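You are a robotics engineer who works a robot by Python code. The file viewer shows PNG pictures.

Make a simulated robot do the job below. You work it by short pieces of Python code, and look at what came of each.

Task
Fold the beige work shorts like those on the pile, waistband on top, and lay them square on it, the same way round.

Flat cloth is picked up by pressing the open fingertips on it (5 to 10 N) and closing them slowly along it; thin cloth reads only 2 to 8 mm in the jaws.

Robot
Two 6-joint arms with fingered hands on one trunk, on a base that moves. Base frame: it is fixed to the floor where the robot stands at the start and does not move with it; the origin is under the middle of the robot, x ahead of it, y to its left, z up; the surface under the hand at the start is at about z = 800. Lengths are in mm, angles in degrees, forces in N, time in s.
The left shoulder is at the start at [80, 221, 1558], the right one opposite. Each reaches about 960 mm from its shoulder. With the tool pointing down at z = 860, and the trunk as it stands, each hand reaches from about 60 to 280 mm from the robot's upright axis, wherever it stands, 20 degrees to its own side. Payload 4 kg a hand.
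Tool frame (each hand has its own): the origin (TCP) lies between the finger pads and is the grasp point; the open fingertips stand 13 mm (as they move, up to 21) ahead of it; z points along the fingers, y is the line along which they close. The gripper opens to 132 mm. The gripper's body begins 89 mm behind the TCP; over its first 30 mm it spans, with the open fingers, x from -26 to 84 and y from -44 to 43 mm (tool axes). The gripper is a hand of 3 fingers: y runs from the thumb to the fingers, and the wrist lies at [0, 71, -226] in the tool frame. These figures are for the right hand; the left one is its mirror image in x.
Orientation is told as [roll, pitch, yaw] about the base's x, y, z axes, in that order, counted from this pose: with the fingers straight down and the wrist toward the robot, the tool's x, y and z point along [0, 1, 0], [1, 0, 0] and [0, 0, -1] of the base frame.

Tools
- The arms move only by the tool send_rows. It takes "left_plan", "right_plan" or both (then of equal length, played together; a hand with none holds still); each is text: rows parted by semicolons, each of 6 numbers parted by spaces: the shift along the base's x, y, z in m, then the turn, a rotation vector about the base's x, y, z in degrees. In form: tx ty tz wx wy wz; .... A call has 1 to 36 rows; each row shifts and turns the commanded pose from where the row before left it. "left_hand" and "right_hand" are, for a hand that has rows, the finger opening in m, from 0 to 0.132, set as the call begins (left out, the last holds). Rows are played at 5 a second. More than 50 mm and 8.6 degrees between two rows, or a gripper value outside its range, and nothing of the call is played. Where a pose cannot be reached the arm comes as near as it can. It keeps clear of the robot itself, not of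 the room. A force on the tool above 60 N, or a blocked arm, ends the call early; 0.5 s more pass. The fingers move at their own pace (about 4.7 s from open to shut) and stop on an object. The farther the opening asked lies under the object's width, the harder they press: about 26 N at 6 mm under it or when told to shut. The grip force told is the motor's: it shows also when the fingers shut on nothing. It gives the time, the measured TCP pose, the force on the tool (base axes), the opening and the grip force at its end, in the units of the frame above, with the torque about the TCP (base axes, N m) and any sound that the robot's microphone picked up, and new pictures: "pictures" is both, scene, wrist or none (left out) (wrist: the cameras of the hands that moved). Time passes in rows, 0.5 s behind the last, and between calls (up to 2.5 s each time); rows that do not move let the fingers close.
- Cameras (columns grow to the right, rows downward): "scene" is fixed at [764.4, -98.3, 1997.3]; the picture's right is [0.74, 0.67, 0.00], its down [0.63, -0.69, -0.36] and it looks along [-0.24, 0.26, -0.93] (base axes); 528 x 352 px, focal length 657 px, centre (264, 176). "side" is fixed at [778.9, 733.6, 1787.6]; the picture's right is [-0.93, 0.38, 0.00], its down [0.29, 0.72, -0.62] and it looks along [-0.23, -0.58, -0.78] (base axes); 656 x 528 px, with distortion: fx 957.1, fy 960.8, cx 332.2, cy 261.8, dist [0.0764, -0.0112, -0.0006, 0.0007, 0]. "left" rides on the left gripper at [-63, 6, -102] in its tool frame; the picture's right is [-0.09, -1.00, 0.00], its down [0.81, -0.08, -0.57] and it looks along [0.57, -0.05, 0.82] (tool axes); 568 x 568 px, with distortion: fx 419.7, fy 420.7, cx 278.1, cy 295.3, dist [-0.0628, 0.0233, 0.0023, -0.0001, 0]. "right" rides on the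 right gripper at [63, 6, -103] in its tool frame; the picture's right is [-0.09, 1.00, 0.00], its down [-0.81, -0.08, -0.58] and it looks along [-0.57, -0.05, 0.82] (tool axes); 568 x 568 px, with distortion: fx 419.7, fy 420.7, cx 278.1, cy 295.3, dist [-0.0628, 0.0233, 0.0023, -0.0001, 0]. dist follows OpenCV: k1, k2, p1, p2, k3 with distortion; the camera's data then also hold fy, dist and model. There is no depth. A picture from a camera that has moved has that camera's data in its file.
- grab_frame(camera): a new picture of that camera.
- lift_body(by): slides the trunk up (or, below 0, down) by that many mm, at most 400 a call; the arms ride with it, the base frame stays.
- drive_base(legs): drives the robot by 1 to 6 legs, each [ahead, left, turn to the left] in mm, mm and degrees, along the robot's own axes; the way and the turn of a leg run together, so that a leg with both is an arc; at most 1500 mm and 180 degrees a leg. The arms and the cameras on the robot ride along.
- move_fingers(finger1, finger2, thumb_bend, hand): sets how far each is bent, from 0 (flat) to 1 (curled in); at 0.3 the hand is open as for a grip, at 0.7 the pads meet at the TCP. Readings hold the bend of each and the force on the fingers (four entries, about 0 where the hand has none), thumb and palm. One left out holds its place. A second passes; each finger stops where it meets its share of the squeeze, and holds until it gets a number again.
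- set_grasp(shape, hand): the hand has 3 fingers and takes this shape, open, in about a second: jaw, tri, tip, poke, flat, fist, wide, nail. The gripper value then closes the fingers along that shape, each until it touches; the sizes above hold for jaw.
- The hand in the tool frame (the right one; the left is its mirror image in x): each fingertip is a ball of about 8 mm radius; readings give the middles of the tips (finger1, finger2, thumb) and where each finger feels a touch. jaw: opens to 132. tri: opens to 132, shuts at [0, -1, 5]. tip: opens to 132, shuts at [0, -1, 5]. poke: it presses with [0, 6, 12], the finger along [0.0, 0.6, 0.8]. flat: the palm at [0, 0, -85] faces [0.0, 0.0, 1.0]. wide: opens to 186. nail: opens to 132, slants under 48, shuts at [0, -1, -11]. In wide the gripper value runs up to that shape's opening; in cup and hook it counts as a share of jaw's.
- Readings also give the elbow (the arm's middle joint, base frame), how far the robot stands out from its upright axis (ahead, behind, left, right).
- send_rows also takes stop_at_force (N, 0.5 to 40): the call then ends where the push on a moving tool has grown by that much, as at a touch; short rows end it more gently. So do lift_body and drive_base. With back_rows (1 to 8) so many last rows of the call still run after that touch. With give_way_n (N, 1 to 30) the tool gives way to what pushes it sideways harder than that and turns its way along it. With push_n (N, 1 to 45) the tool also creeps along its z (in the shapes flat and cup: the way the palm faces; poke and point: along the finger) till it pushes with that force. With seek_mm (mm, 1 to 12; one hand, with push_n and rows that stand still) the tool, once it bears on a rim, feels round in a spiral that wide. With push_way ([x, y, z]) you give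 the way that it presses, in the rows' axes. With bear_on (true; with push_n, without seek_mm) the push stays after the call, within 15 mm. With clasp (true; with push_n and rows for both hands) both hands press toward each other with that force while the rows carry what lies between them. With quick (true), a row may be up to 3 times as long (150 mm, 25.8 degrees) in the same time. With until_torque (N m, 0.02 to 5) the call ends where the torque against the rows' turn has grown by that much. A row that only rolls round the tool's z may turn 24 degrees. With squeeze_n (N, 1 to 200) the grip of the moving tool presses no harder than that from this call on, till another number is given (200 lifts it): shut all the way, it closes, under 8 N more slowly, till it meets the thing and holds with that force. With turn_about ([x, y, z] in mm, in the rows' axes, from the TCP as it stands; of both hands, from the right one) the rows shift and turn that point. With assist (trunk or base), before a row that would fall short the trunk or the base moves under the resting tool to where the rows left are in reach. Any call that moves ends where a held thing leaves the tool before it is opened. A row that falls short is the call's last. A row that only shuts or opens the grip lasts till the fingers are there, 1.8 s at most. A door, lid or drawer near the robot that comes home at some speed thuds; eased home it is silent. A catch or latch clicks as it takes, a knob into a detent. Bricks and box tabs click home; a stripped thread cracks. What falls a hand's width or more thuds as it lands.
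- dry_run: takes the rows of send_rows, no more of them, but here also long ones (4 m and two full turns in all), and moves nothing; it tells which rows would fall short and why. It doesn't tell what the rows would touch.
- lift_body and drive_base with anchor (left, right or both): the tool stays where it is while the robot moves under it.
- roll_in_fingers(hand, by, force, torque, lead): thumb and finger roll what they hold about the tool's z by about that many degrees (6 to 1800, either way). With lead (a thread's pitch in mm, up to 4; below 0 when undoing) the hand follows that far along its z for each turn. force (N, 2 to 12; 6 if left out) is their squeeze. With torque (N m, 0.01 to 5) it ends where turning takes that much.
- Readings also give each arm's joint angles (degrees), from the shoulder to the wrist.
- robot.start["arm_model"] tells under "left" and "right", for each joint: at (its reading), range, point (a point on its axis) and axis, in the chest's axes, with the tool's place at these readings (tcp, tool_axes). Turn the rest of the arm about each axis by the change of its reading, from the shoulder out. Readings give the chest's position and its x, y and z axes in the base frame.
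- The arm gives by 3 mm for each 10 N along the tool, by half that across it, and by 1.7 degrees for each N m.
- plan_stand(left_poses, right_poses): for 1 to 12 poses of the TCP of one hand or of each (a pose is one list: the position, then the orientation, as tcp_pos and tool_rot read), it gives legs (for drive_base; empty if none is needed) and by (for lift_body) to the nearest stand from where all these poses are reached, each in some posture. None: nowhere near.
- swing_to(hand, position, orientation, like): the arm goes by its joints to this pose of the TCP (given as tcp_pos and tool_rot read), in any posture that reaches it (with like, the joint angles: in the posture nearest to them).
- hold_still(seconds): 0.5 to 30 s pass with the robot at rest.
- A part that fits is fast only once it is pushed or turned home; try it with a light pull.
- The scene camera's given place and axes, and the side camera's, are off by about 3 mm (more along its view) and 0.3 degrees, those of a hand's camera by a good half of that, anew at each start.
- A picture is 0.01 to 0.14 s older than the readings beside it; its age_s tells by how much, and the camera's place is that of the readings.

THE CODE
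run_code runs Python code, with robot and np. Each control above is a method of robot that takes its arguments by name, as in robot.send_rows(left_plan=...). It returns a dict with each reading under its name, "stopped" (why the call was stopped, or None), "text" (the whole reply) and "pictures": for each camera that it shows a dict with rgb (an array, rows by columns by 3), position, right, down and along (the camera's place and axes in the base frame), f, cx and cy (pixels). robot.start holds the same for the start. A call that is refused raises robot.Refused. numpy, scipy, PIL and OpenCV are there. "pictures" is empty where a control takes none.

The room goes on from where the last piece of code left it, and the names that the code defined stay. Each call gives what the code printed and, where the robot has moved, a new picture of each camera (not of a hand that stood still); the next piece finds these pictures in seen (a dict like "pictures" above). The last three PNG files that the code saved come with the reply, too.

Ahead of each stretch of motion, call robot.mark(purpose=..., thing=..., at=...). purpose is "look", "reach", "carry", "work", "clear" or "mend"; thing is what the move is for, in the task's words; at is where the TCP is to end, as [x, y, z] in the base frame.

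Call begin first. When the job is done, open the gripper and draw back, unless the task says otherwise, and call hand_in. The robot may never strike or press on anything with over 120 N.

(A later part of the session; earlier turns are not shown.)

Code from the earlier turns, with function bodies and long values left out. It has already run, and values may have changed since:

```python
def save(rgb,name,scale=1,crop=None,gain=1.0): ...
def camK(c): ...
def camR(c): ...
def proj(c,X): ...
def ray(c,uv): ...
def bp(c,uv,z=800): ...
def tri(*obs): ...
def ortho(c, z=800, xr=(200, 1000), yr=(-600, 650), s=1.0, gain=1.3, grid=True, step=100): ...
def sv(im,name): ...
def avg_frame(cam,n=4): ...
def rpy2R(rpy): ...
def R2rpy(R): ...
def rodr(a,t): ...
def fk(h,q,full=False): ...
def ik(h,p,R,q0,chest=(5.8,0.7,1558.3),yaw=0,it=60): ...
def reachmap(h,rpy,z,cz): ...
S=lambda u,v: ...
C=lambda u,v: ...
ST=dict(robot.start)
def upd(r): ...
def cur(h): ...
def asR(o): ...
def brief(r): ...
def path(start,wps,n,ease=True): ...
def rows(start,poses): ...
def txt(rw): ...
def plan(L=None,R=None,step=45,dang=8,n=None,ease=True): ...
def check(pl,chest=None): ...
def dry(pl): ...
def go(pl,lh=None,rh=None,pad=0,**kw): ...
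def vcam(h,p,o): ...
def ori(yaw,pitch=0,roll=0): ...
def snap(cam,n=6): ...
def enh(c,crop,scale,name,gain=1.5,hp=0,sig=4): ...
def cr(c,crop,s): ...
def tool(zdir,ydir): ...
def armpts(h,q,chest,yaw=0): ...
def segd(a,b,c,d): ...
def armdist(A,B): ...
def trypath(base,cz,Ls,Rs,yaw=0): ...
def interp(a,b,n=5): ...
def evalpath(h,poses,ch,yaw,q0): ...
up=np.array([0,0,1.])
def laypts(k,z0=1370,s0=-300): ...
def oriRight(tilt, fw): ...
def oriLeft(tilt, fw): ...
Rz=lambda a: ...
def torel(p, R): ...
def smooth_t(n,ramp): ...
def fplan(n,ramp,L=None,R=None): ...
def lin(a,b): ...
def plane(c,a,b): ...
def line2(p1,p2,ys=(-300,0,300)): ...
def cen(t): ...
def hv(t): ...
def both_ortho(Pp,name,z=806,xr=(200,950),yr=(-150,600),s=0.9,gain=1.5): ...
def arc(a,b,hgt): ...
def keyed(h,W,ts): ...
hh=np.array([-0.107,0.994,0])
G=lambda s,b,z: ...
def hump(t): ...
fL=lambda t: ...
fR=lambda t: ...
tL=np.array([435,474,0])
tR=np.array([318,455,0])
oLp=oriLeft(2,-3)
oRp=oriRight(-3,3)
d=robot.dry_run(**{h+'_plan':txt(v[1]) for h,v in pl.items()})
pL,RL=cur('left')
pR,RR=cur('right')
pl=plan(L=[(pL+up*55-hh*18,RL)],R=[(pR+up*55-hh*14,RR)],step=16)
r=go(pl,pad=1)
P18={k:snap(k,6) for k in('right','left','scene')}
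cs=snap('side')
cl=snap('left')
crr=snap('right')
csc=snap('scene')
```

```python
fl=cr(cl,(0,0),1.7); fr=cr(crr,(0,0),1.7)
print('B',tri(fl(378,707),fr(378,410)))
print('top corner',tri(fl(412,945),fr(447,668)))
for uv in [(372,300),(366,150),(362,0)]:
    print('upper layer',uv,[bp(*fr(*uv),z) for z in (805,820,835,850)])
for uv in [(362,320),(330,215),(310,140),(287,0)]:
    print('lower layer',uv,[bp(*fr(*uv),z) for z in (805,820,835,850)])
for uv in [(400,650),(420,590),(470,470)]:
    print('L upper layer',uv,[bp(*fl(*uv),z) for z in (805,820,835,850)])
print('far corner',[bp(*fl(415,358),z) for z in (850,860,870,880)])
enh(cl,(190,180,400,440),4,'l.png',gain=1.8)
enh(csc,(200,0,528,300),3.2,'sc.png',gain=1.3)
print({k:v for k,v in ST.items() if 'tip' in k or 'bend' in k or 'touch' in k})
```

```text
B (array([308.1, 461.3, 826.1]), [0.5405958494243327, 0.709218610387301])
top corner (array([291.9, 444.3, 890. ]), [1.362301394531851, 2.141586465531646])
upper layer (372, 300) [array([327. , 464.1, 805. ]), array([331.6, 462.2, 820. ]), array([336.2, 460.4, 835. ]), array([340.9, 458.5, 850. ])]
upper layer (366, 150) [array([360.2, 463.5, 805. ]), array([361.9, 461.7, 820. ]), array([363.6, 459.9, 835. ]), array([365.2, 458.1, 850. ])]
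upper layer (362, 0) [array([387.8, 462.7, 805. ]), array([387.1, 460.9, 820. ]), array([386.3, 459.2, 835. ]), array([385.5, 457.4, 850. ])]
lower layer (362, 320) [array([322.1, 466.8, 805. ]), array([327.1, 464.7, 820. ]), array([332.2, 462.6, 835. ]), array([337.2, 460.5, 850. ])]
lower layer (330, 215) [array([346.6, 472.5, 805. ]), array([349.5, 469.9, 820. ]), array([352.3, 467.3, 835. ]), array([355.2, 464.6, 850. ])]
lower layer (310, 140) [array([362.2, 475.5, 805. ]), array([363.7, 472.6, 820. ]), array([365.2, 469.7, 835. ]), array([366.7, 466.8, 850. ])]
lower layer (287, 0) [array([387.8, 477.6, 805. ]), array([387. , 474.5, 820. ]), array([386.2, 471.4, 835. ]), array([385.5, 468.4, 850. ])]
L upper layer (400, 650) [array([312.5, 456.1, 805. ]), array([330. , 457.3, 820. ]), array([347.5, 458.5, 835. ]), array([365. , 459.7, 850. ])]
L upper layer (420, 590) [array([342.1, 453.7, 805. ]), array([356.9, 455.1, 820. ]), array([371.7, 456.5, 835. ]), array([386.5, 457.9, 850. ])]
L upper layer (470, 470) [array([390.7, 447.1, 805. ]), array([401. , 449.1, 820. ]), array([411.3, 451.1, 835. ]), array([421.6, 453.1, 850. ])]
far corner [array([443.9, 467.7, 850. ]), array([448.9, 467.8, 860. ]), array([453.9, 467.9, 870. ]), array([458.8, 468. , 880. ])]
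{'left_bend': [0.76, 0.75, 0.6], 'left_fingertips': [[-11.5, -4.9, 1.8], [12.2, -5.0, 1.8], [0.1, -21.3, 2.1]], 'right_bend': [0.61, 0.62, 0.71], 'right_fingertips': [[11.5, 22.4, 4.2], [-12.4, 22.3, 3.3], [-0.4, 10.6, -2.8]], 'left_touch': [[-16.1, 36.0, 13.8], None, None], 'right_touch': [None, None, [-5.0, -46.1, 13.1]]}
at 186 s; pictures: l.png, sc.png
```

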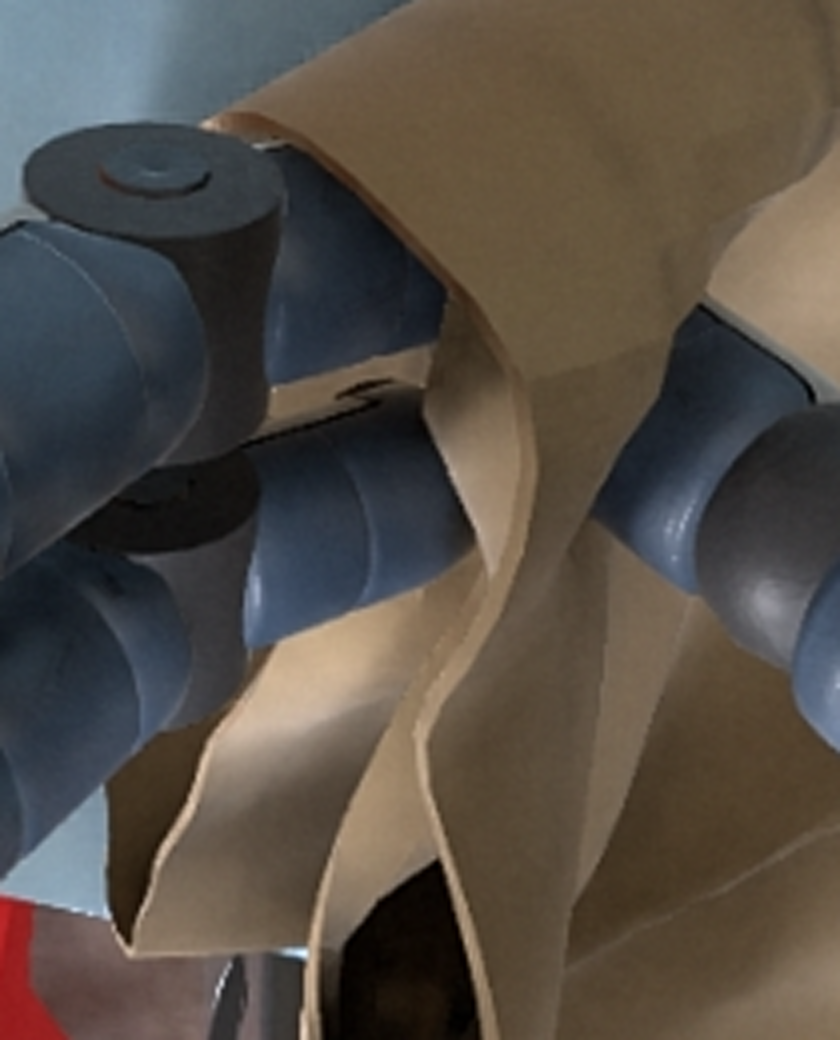

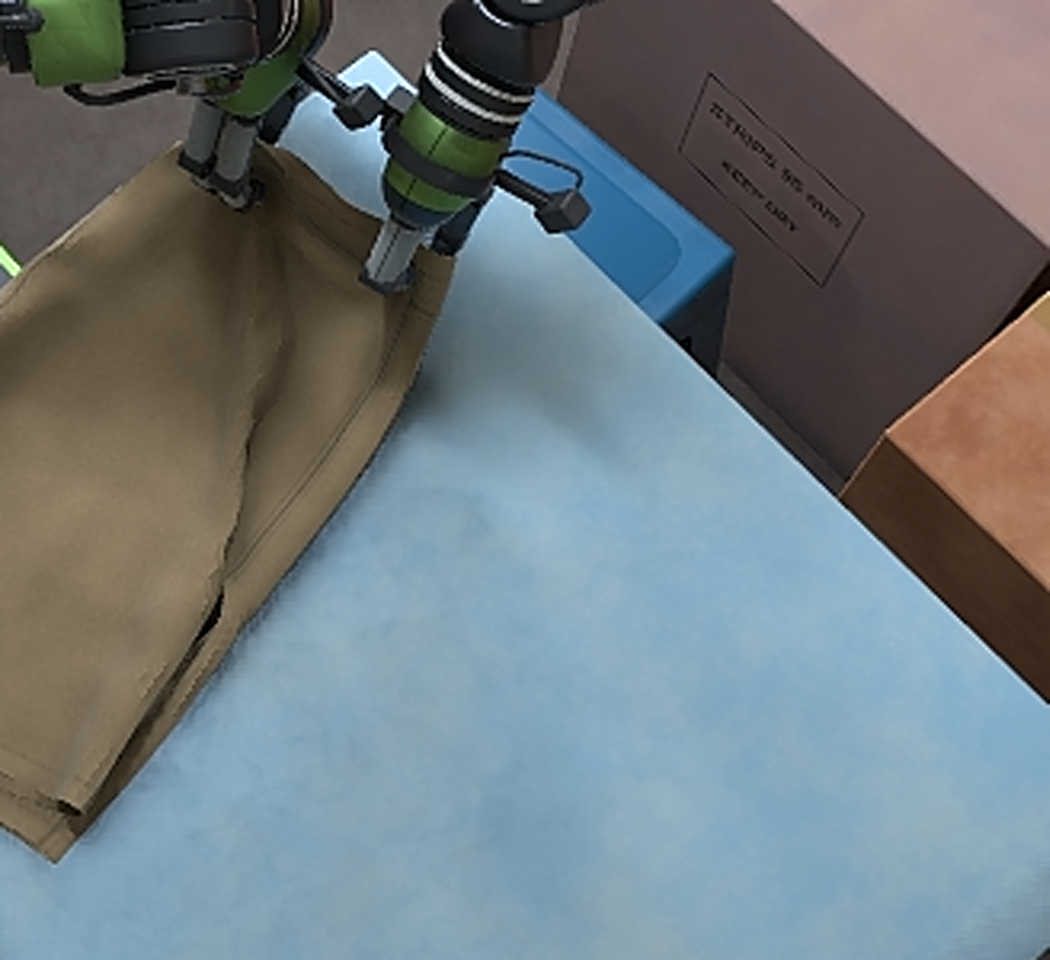

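```python
print(ST['left_joint angles'],ST['right_joint angles'],ST['left_elbow'] if 'left_elbow' in ST else [k for k in ST])
for tilt in (-10,-20,-30,-40):
  for fw in (0,8):
    pl=plan(L=[(np.array([437,450,890.]),oriLeft(0,-2))],R=[(np.array([328,448,868.]),oriRight(tilt,fw)),(np.array([330,440,835.]),oriRight(tilt,fw))],step=25,dang=6)
    print(tilt,fw); check(pl); dry(pl)
```

```text
[17.3, -1.1, 0.0, 95.1, 40.5, -97.1, 91.3] [-55.8, 12.8, 0.0, 78.6, 29.7, -64.7, 124.7] [97.0, 470.0, 1108.0]
-10 0
left rows 5 worst 0.1 at 2 q_end [ 16.5  -1.1   0.   98.4  40.4 -98.8  94.4]
right rows 5 worst 0.0 at 2 q_end [-57.3  20.7   0.   62.5  24.2 -63.9 126.1]
every row is in reach
left fingertips at the last pose, as now bent (base frame): [[449.0, 446.0, 888.0], [426.0, 444.0, 889.0], [439.0, 429.0, 888.0]]
right fingertips at the last pose, as now bent (base frame): [[344.0, 419.0, 835.0], [320.0, 417.0, 836.0], [330.0, 431.0, 839.0]]
-10 8
left rows 5 worst 0.1 at 2 q_end [ 16.5  -1.1   0.   98.4  40.4 -98.8  94.4]
right rows 5 worst 0.4 at 0 q_end [-59.8  16.6   0.   68.2  18.7 -59.5 126.3]
right hand would fall short: row 3 (row 3: the arm would meet the other arm; short by 2.0 mm and 4.0 degrees; another posture of the arm reaches the last pose; with assist the robot looks for a place from which the rows are in reach)
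left fingertips at the last pose, as now bent (base frame): [[449.0, 446.0, 888.0], [426.0, 444.0, 889.0], [439.0, 429.0, 888.0]]
right fingertips at the last pose, as now bent (base frame): [[344.0, 419.0, 836.0], [320.0, 417.0, 834.0], [330.0, 431.0, 839.0]]
-20 0
left rows 6 worst 0.0 at 3 q_end [ 16.5  -1.1   0.   98.4  40.4 -98.8  94.4]
right rows 6 worst 0.0 at 3 q_end [-60.5  26.5   0.   53.8  15.1 -66.4 132. ]
right hand would fall short: row 3, 4 (row 3: the arm would meet the other arm; short by 3.0 mm and 6.0 degrees; the last pose is in reach with the trunk moved by 50.0 mm; with assist the robot looks for a place from which the rows are in reach)
left fingertips at the last pose, as now bent (base frame): [[450.0, 446.0, 888.0], [426.0, 444.0, 888.0], [439.0, 429.0, 888.0]]
right fingertips at the last pose, as now bent (base frame): [[344.0, 419.0, 839.0], [320.0, 418.0, 839.0], [330.0, 432.0, 841.0]]
-20 8
left rows 6 worst 0.0 at 3 q_end [ 16.5  -1.1   0.   98.4  40.4 -98.8  94.4]
right rows 6 worst 0.0 at 3 q_end [-63.   22.1   0.   60.3   9.6 -63.4 132. ]
right hand would fall short: row 3, 4 (row 3: the arm would meet the other arm; short by 3.0 mm and 6.0 degrees; the last pose is in reach with the trunk moved by 50.0 mm; with assist the robot looks for a place from which the rows are in reach)
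left fingertips at the last pose, as now bent (base frame): [[450.0, 446.0, 888.0], [426.0, 444.0, 888.0], [439.0, 429.0, 888.0]]
right fingertips at the last pose, as now bent (base frame): [[344.0, 420.0, 840.0], [320.0, 417.0, 838.0], [330.0, 432.0, 841.0]]
-30 0
left rows 8 worst 0.0 at 0 q_end [ 16.5  -1.1   0.   98.4  40.4 -98.8  94.4]
right rows 8 worst 0.1 at 5 q_end [-63.4  34.7   0.   39.    7.3 -66.3 136.7]
right hand would fall short: row 3, 4, 5, 6 (row 3: the arm would meet the other arm; short by 2.0 mm and 6.0 degrees; no clear posture reaches the last pose from here; it does with the base 0.0 mm ahead and 100.0 to the left; it does with the tool turned by [30.0, 3.0, 0.0] degrees about the base axes; with assist the robot looks for a place from which the rows are in reach)
left fingertips at the last pose, as now bent (base frame): [[450.0, 446.0, 888.0], [426.0, 444.0, 888.0], [439.0, 429.0, 888.0]]
right fingertips at the last pose, as now bent (base frame): [[344.0, 420.0, 843.0], [320.0, 419.0, 843.0], [330.0, 433.0, 842.0]]
-30 8
left rows 8 worst 0.0 at 0 q_end [ 16.5  -1.1   0.   98.4  40.4 -98.8  94.4]
right rows 8 worst 0.0 at 5 q_end [-65.8  29.2   0.   48.1   1.9 -65.6 136.5]
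right hand would fall short: row 3 (row 3: the arm would meet the other arm; short by 2.0 mm and 6.0 degrees; the last pose is in reach with the trunk moved by -300.0 mm; with assist the robot looks for a place from which the rows are in reach)
left fingertips at the last pose, as now bent (base frame): [[450.0, 446.0, 888.0], [426.0, 444.0, 888.0], [439.0, 429.0, 888.0]]
right fingertips at the last pose, as now bent (base frame): [[344.0, 421.0, 844.0], [320.0, 418.0, 842.0], [330.0, 433.0, 842.0]]
-40 0
left rows 10 worst 0.0 at 0 q_end [ 16.5  -1.1   0.   98.4  40.4 -98.8  94.4]
right rows 10 worst 13.9 at 9 q_end [-65.8  43.9   0.   20.9   0.3 -64.5 141.5]
right hand would fall short: row 3, 4, 5, 6, 7, 8 (row 3: the arm would meet the other arm; short by 2.0 mm and 5.0 degrees; no clear posture reaches the last pose from here; it does with the base 0.0 mm ahead and 100.0 to the left and the trunk moved by -150.0; it does with the tool turned by [30.0, 3.0, 0.0] degrees about the base axes; with assist the robot looks for a place from which the rows are in reach)
left fingertips at the last pose, as now bent (base frame): [[449.0, 446.0, 888.0], [425.0, 444.0, 888.0], [439.0, 429.0, 888.0]]
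right fingertips at the last pose, as now bent (base frame): [[343.0, 422.0, 846.0], [319.0, 420.0, 846.0], [330.0, 435.0, 843.0]]
-40 8
left rows 10 worst 0.0 at 0 q_end [ 16.5  -1.1   0.   98.4  40.4 -98.8  94.4]
right rows 10 worst 0.2 at 7 q_end [-68.2  42.    0.   22.8  -5.2 -61.2 141.3]
right hand would fall short: row 3 (row 3: the arm would meet the other arm; short by 2.0 mm and 5.0 degrees; no clear posture reaches the last pose from here; it does with the base 0.0 mm ahead and 100.0 to the left and the trunk moved by -150.0; it does with the tool turned by [29.0, 6.0, 3.0] degrees about the base axes; with assist the robot looks for a place from which the rows are in reach)
left fingertips at the last pose, as now bent (base frame): [[449.0, 446.0, 888.0], [425.0, 444.0, 888.0], [439.0, 429.0, 888.0]]
right fingertips at the last pose, as now bent (base frame): [[344.0, 423.0, 848.0], [320.0, 419.0, 845.0], [330.0, 435.0, 843.0]]
at 186 s; pictures: scene, side
```

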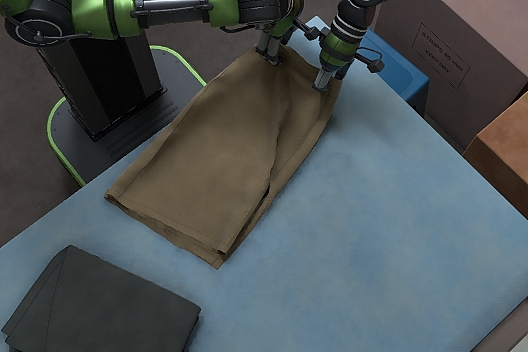

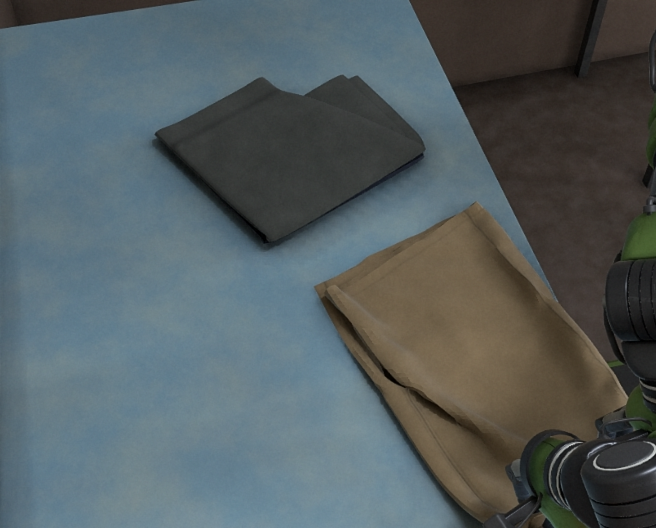

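```python
def dryq(pl):
    r=robot.dry_run(**{h+'_plan':txt(v[1]) for h,v in pl.items()}); t=r['text'].split('\n')
    return ' | '.join(x[:110] for x in t if 'short' in x or 'every row' in x)
for lt,lf in ((10,-2),(20,-2),(10,-8),(20,-8)):
  for tilt,fw in ((-20,0),(-20,4),(-27,3)):
    Lw=[(np.array([437,450,890.]),oriLeft(lt,lf))]*2
    pl=plan(L=Lw,R=[(np.array([328,448,868.]),oriRight(tilt,fw)),(np.array([330,440,835.]),oriRight(tilt,fw))],step=25,dang=6)
    print(lt,lf,tilt,fw,dryq(pl))
```

```text
10 -2 -20 0 right hand would fall short: row 3, 4 (row 3: the arm would meet the other arm; short by 2.0 mm and 5.0 degree
10 -2 -20 4 right hand would fall short: row 3, 4 (row 3: the arm would meet the other arm; short by 2.0 mm and 5.0 degree
10 -2 -27 3 right hand would fall short: row 3, 4, 5 (row 3: the arm would meet the other arm; short by 3.0 mm and 6.0 deg
20 -2 -20 0 right hand would fall short: row 4 (row 4: the arm would meet the other arm; short by 2.0 mm and 4.0 degrees; 
20 -2 -20 4 right hand would fall short: row 4 (row 4: the arm would meet the other arm; short by 2.0 mm and 4.0 degrees; 
20 -2 -27 3 right hand would fall short: row 3, 4, 5 (row 3: the arm would meet the other arm; short by 2.0 mm and 4.0 deg
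10 -8 -20 0 right hand would fall short: row 3, 4 (row 3: the arm would meet the other arm; short by 2.0 mm and 5.0 degree
10 -8 -20 4 right hand would fall short: row 3, 4 (row 3: the arm would meet the other arm; short by 3.0 mm and 5.0 degree
10 -8 -27 3 right hand would fall short: row 3, 4, 5 (row 3: the arm would meet the other arm; short by 3.0 mm and 6.0 deg
20 -8 -20 0 right hand would fall short: row 4 (row 4: the arm would meet the other arm; short by 2.0 mm and 4.0 degrees; 
20 -8 -20 4 right hand would fall short: row 4 (row 4: the arm would meet the other arm; short by 2.0 mm and 5.0 degrees; 
20 -8 -27 3 right hand would fall short: row 3, 4, 5 (row 3: the arm would meet the other arm; short by 2.0 mm and 4.0 deg
at 186 s; pictures: scene, side
```

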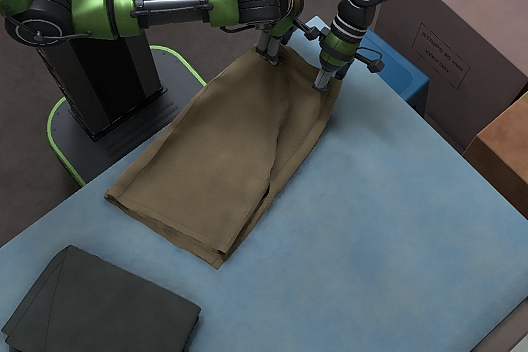

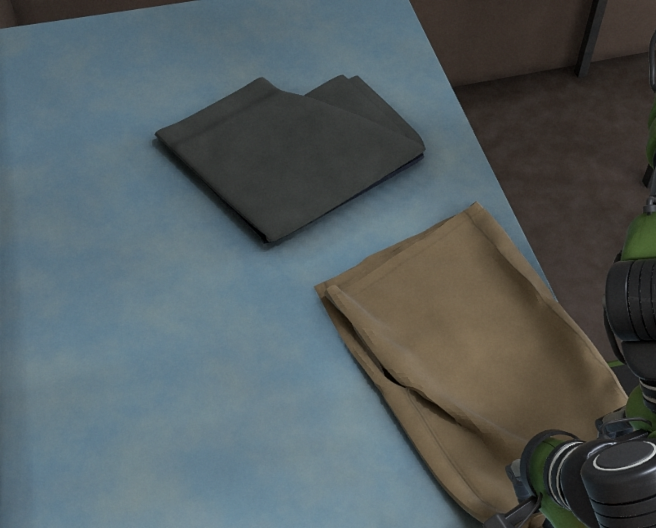

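```python
for lt,lf in ((0,-2),(14,-4)):
  for x,tilt,fw in ((320,-20,0),(314,-20,0),(320,-20,-4),(314,-25,-3),(322,-14,0)):
    Lw=[(np.array([437,450,890.]),oriLeft(lt,lf))]*2
    pl=plan(L=Lw,R=[(np.array([x,448,868.]),oriRight(tilt,fw)),(np.array([330,440,835.]),oriRight(tilt,fw))],step=25,dang=6)
    print(lt,lf,x,tilt,fw,dryq(pl))
```

```text
0 -2 320 -20 0 right hand would fall short: row 3, 4 (row 3: the arm would meet the other arm; short by 2.0 mm and 6.0 degree
0 -2 314 -20 0 right hand would fall short: row 3, 4 (row 3: the arm would meet the other arm; short by 2.0 mm and 6.0 degree
0 -2 320 -20 -4 right hand would fall short: row 3, 4, 5 (row 3: the arm would meet the other arm; short by 2.0 mm and 4.0 deg
0 -2 314 -25 -3 right hand would fall short: row 3, 4, 5 (row 3: the arm would meet the other arm; short by 2.0 mm and 6.0 deg
0 -2 322 -14 0 right hand would fall short: row 3 (row 3: the arm would meet the other arm; short by 2.0 mm and 6.0 degrees; 
14 -4 320 -20 0 right hand would fall short: row 3, 4 (row 3: the arm would meet the other arm; short by 1.0 mm and 4.0 degree
14 -4 314 -20 0 right hand would fall short: row 3, 4 (row 3: the arm would meet the other arm; short by 2.0 mm and 5.0 degree
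14 -4 320 -20 -4 right hand would fall short: row 4 (row 4: the arm would meet the other arm; short by 1.0 mm and 5.0 degrees; 
14 -4 314 -25 -3 right hand would fall short: row 3, 4, 5 (row 3: the arm would meet the other arm; short by 2.0 mm and 5.0 deg
14 -4 322 -14 0 every row is in reach
at 186 s; pictures: scene, side
```

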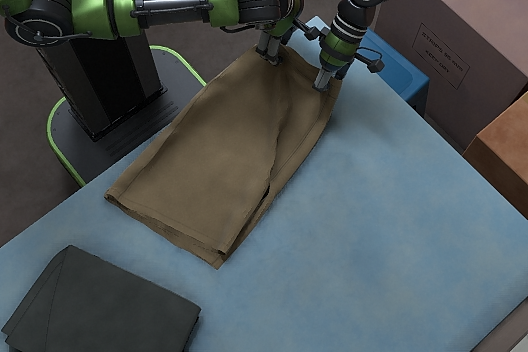

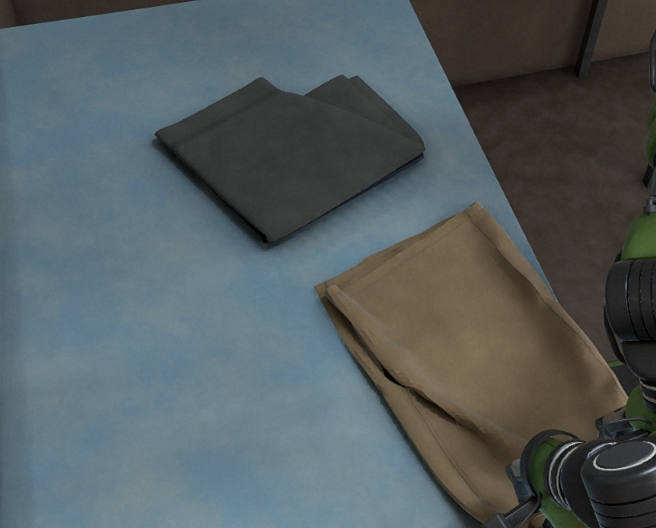

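```python
pl=plan(L=[(np.array([437,448,893.]),oriLeft(12,-3))],R=[(np.array([323,447,864.]),oriRight(-10,0))],step=10,dang=3,n=7)
print(dryq(pl))
robot.mark(purpose='mend',thing='waistband of the beige work shorts',at=[330,440,838])
r=go(pl,rh=0.09,pad=5)
cl=snap('left'); crr=snap('right')
enh(cl,(0,0,568,568),1.7,'l.png',gain=1.4)
enh(crr,(0,0,568,568),1.7,'r.png',gain=1.4)
print(ST['right_fingertips'],ST['right_gripper_width'])
```

```text
every row is in reach
time=188.9; stopped=None; left_tcp_pos=[437.4, 447.7, 892.9]; left_tool_rot=[3.1, 12.0, 96.0]; left_ft_force=[-2.2, -1.9, 0.4]; left_gripper_width=9.9; left_finger_force=26.0; left_joint angles=[22.6, -0.1, 0.0, 95.1, 52.1, -102.2, 90.3]; right_tcp_pos=[322.8, 447.5, 864.0]; right_tool_rot=[0.3, -10.0, -83.7]; right_ft_force=[0.1, -0.9, 0.0]; right_gripper_width=89.7; right_finger_force=0.0; right_joint angles=[-58.7, 19.1, 0.0, 70.2, 22.2, -68.5, 130.1]; chest position=[-39.1, 258.7, 1483.5]; robot x, y, heading=[-42.9, 258.4, -7.8]
[[11.9, 51.9, 4.9], [-11.7, 53.1, 6.1], [0.0, -53.4, 4.2]] 89.7
at 189 s; pictures: scene, right, left, side, l.png, r.png
```

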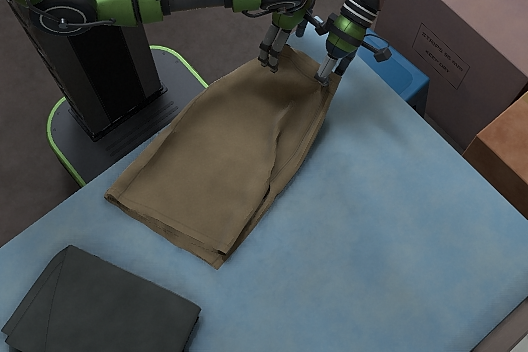

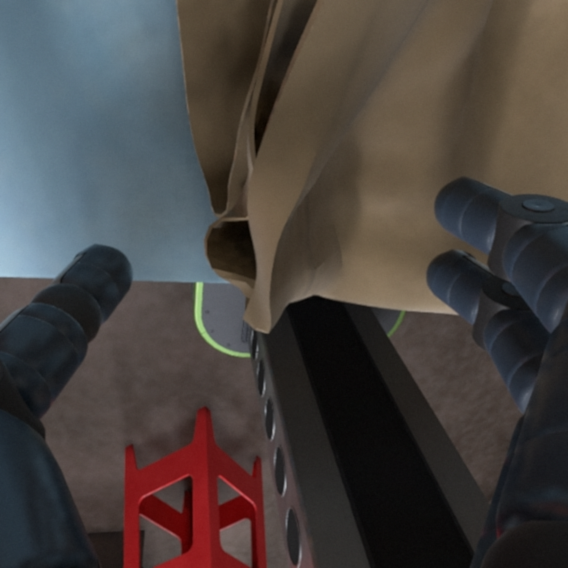

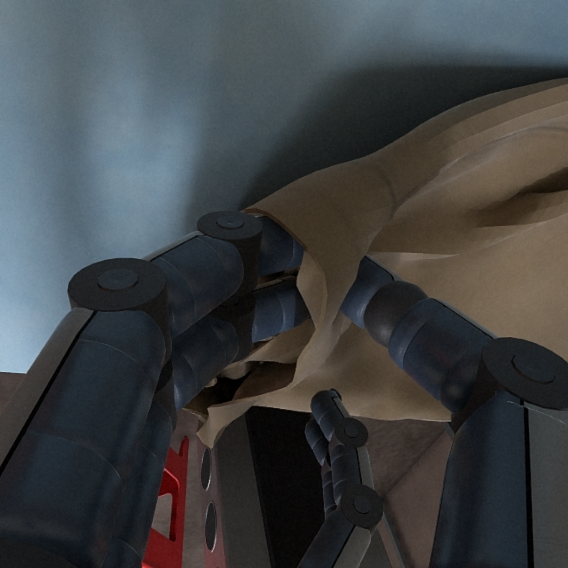

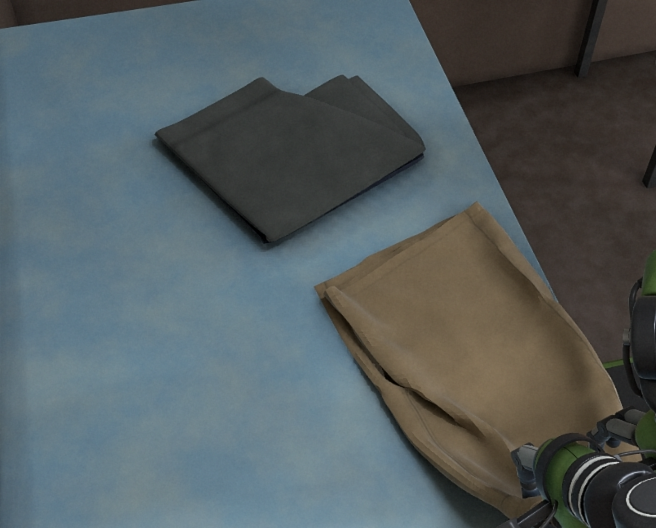

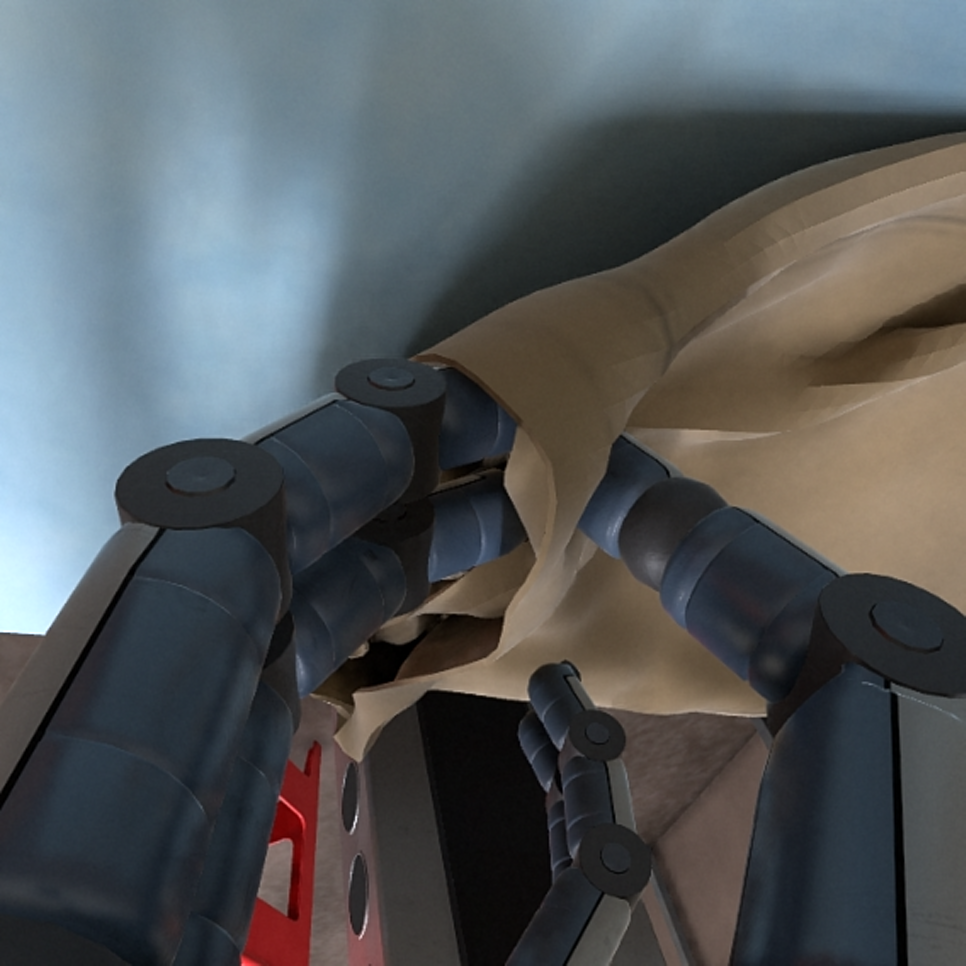

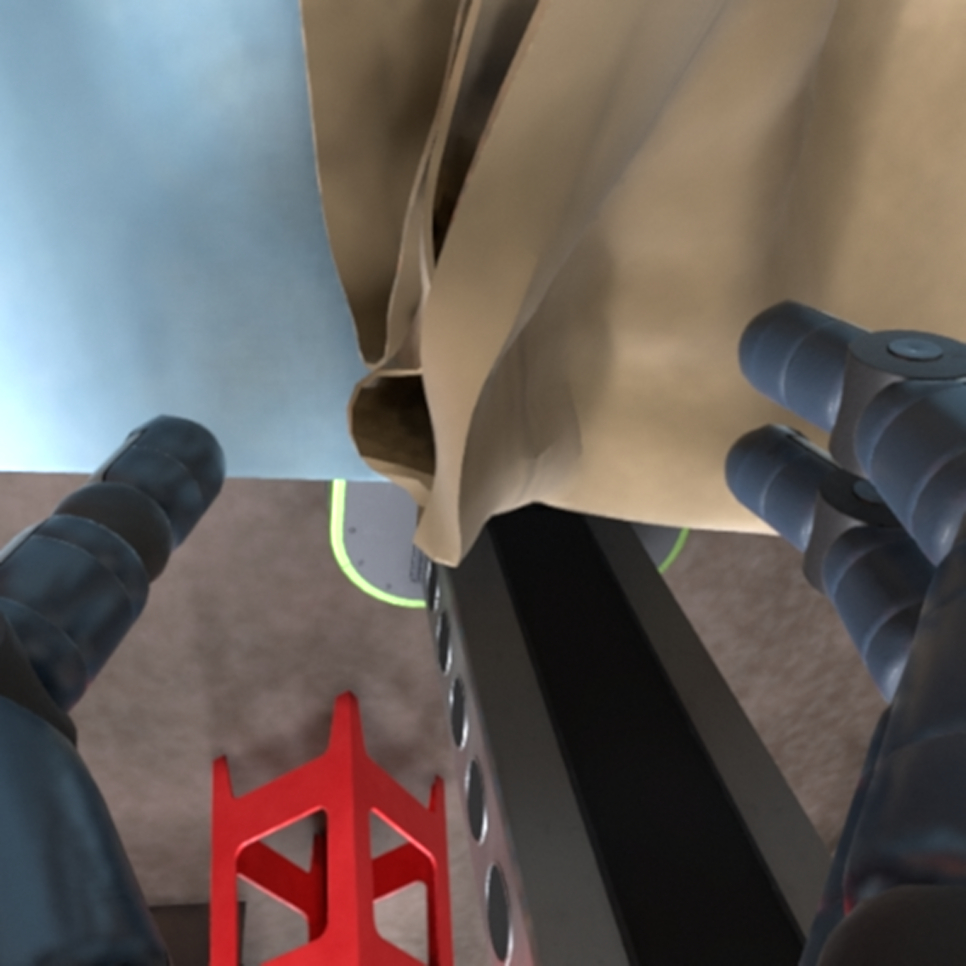

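```python
fl=cr(cl,(0,0),1.7); fr=cr(crr,(0,0),1.7)
print('top corner',tri(fl(358,758),fr(455,567)),tri(fl(334,738),fr(414,542)))
for z in (810,820,830,840,850,860):
    P=bp(*fr(372,363),z); print(z,P,proj(cl,P)*1.7)
for z in (830,840,850,860,870):
    P=bp(*fr(348,410),z); print('loop',z,P,proj(cl,P)*1.7)
for uv in [(345,290),(318,170),(302,0)]:
    print('lower layer',uv,[bp(*fr(*uv),z) for z in (820,835,850,865)])
enh(cl,(160,300,340,460),5.5,'l.png',gain=2.2)
enh(crr,(160,130,340,350),4.5,'r.png',gain=1.8)
p,R=cur('right'); print([p+R@np.array(t) for t in ST['right_fingertips']])
```

```text
top corner (array([295. , 450. , 858.8]), [0.18548550210226178, 0.26560354966658284]) (array([297. , 457.4, 852.1]), [0.32679071687790934, 0.4855727957691174])
810 [318.1 461.9 810. ] [318.9 598.7]
820 [322.3 462.2 820. ] [319.9 611.5]
830 [326.5 462.5 830. ] [321.1 625.5]
840 [330.7 462.8 840. ] [322.3 640.7]
850 [334.8 463.2 850. ] [323.7 657.4]
860 [339.  463.5 860. ] [325.3 675.8]
loop 830 [316.3 468.2 830. ] [301.7 646.8]
loop 840 [321.2 468.1 840. ] [303.5 661.1]
loop 850 [326.1 468.  850. ] [305.5 676.7]
loop 860 [331.1 467.9 860. ] [307.8 694. ]
loop 870 [336.  467.8 870. ] [310.3 713.1]
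lower layer (345, 290) [array([338.6, 466.8, 820. ]), array([343.2, 466.8, 835. ]), array([347.8, 466.8, 850. ]), array([352.4, 466.8, 865. ])]
lower layer (318, 170) [array([361.6, 470.1, 820. ]), array([363.9, 469.7, 835. ]), array([366.1, 469.4, 850. ]), array([368.4, 469.1, 865. ])]
lower layer (302, 0) [array([388.6, 470.3, 820. ]), array([388.1, 469.9, 835. ]), array([387.6, 469.5, 850. ]), array([387.1, 469.2, 865. ])]
[array([340.4, 397.2, 868.2]), array([317.1, 393.2, 867.2]), array([317.1, 499. , 850.6])]
at 189 s; pictures: l.png, r.png
```

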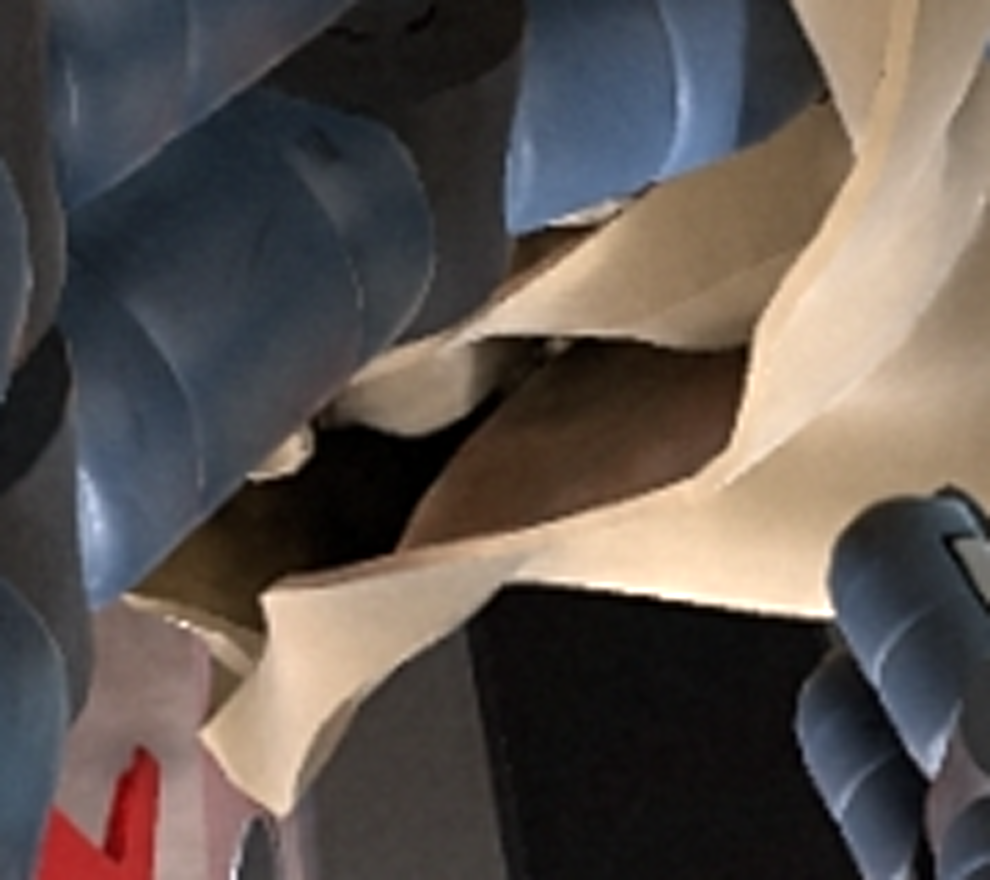

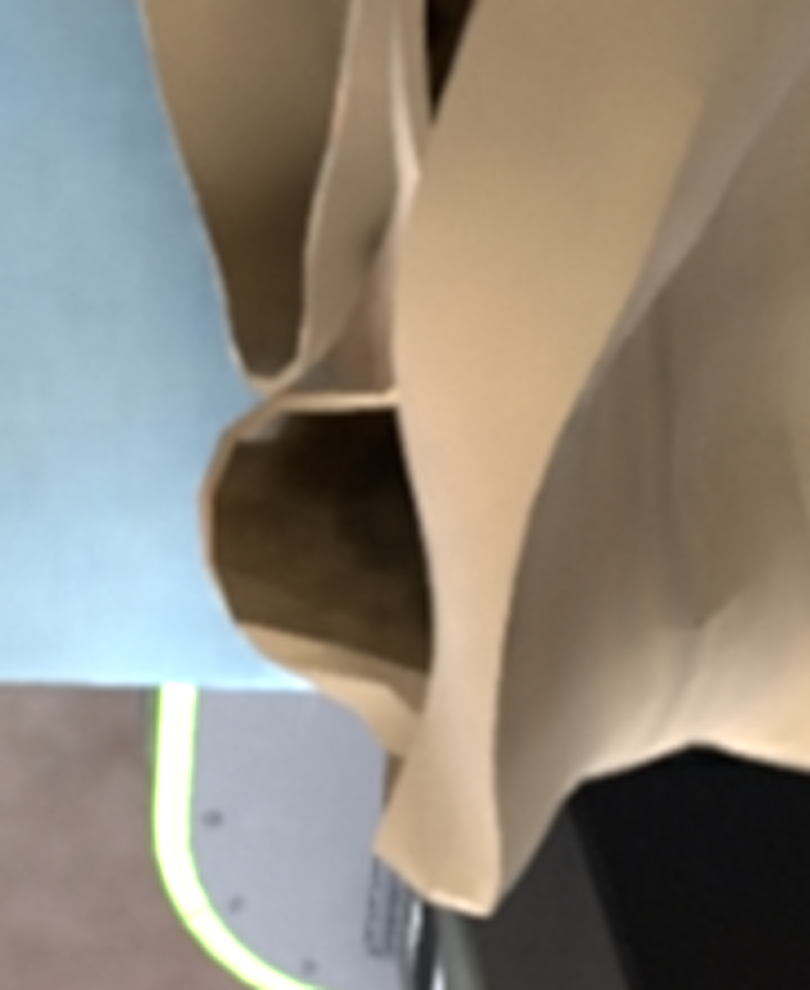

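```python
csc=snap('scene',8); cs=snap('side',8)
print([ (z,proj(csc,bp(*fr(372,363),z)),proj(cs,bp(*fr(372,363),z))) for z in (805,820,835)])
enh(csc,(245,15,365,115),8,'sc.png',gain=1.6)
for x,tilt,fw in ((342,-12,10),(342,-12,18),(342,-18,10),(342,-18,18),(350,-15,15),(342,-6,15)):
    pl=plan(R=[(np.array([328,450,845.]),oriRight(-10,2)),(np.array([x,448,828.]),oriRight(tilt,fw))],step=15,dang=5)
    print(x,tilt,fw,dryq(pl))
```

```text
[(805, array([286.6,  60.4]), array([638.3, 524.7])), (820, array([289.3,  58.2]), array([636.9, 521.3])), (835, array([292.,  56.]), array([635.5, 517.8]))]
342 -12 10 every row is in reach
342 -12 18 every row is in reach
342 -18 10 every row is in reach
342 -18 18 every row is in reach
350 -15 15 every row is in reach
342 -6 15 every row is in reach
at 189 s; pictures: scene, side, sc.png
```

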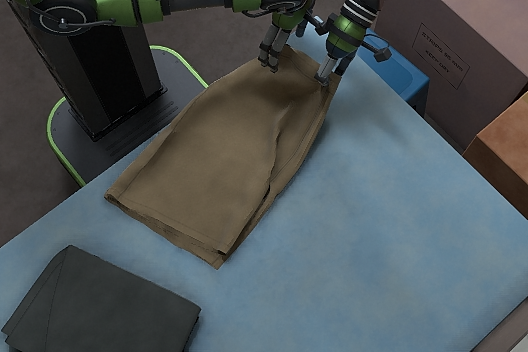

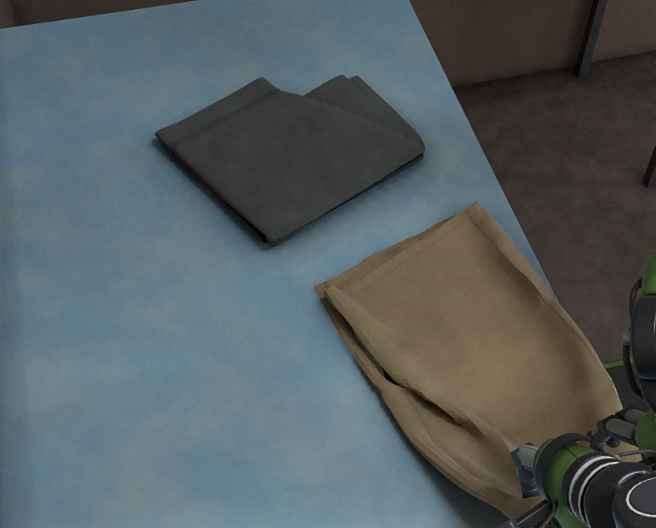

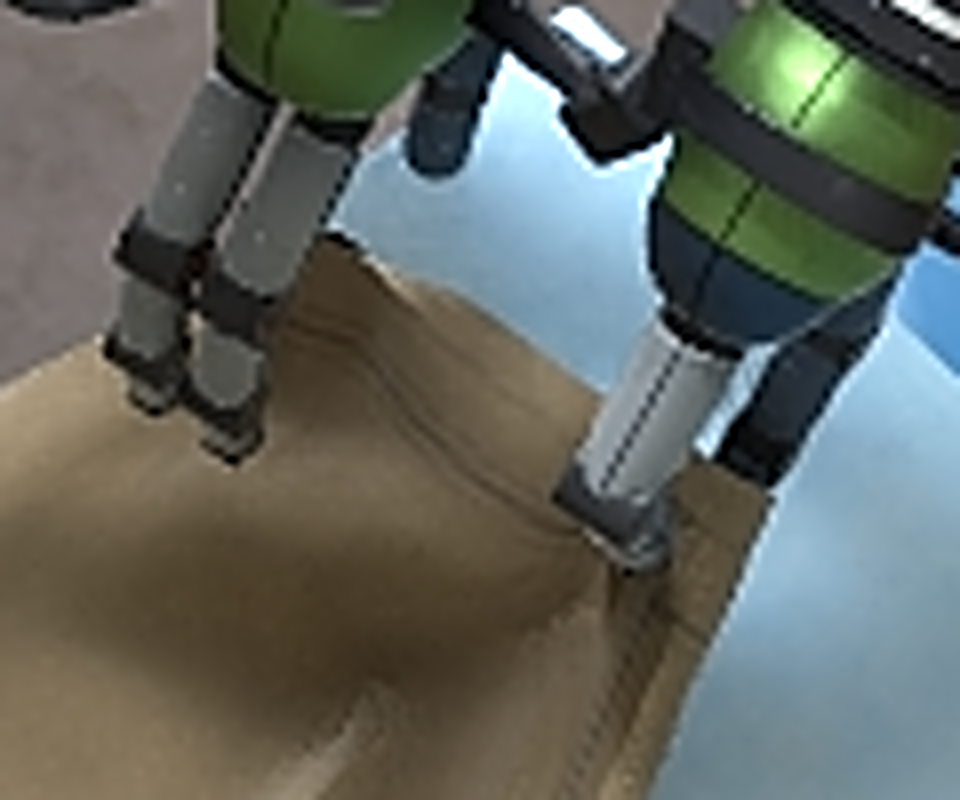

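```python
fs=cr(csc,(245,15),8)
for uv in [(415,283),(450,293),(520,340),(595,392)]:
    out=[]
    for z in (820,835,850,865,880):
        P=bp(*fs(*uv),z); out.append((z,P[:2].round(0).tolist(),(proj(crr,P)*1.7).round(0).tolist()))
    print(uv,out)
```

```text
(415, 283) [(820, [320.0, 487.0], [257.0, 379.0]), (835, [326.0, 480.0], [286.0, 381.0]), (850, [332.0, 472.0], [321.0, 383.0]), (865, [337.0, 465.0], [367.0, 387.0]), (880, [343.0, 457.0], [426.0, 391.0])]
(450, 293) [(820, [329.0, 491.0], [232.0, 341.0]), (835, [334.0, 483.0], [259.0, 340.0]), (850, [340.0, 476.0], [294.0, 338.0]), (865, [346.0, 468.0], [338.0, 336.0]), (880, [351.0, 461.0], [396.0, 334.0])]
(520, 340) [(820, [351.0, 493.0], [204.0, 230.0]), (835, [357.0, 485.0], [231.0, 217.0]), (850, [362.0, 477.0], [266.0, 200.0]), (865, [367.0, 470.0], [312.0, 179.0]), (880, [372.0, 462.0], [374.0, 150.0])]
(595, 392) [(820, [376.0, 494.0], [171.0, 87.0]), (835, [381.0, 486.0], [198.0, 56.0]), (850, [386.0, 479.0], [233.0, 16.0]), (865, [391.0, 471.0], [280.0, -37.0]), (880, [396.0, 464.0], [347.0, -112.0])]
at 189 s; pictures: none, as the robot has not moved
```

```python
crr0=crr
pl=plan(R=[(np.array([342,449,850.]),oriRight(-11,1))],step=10,dang=3,n=3)
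q=dryq(pl); print(q)
if 'short' not in q:
    r=go(pl)
    cl=snap('left'); crr=snap('right')
    enh(cl,(0,0,568,568),1.7,'l.png',gain=1.4)
    enh(crr,(0,0,568,568),1.7,'r.png',gain=1.4)
```

```text
every row is in reach
time=190.0; stopped=None; left_tcp_pos=[437.4, 447.7, 892.9]; left_tool_rot=[3.1, 11.9, 96.1]; left_ft_force=[-2.5, -2.1, 0.2]; left_gripper_width=9.9; left_finger_force=25.9; left_joint angles=[22.5, -0.2, 0.0, 95.1, 52.1, -102.2, 90.3]; right_tcp_pos=[341.8, 448.8, 849.5]; right_tool_rot=[0.8, -11.0, -84.3]; right_ft_force=[0.0, -0.9, 0.1]; right_gripper_width=89.7; right_finger_force=0.0; right_joint angles=[-57.6, 22.1, 0.0, 63.3, 21.9, -65.4, 128.2]; chest position=[-38.9, 258.8, 1483.5]; robot x, y, heading=[-42.9, 258.4, -7.8]
at 190 s; pictures: scene, right, side, l.png, r.png
```

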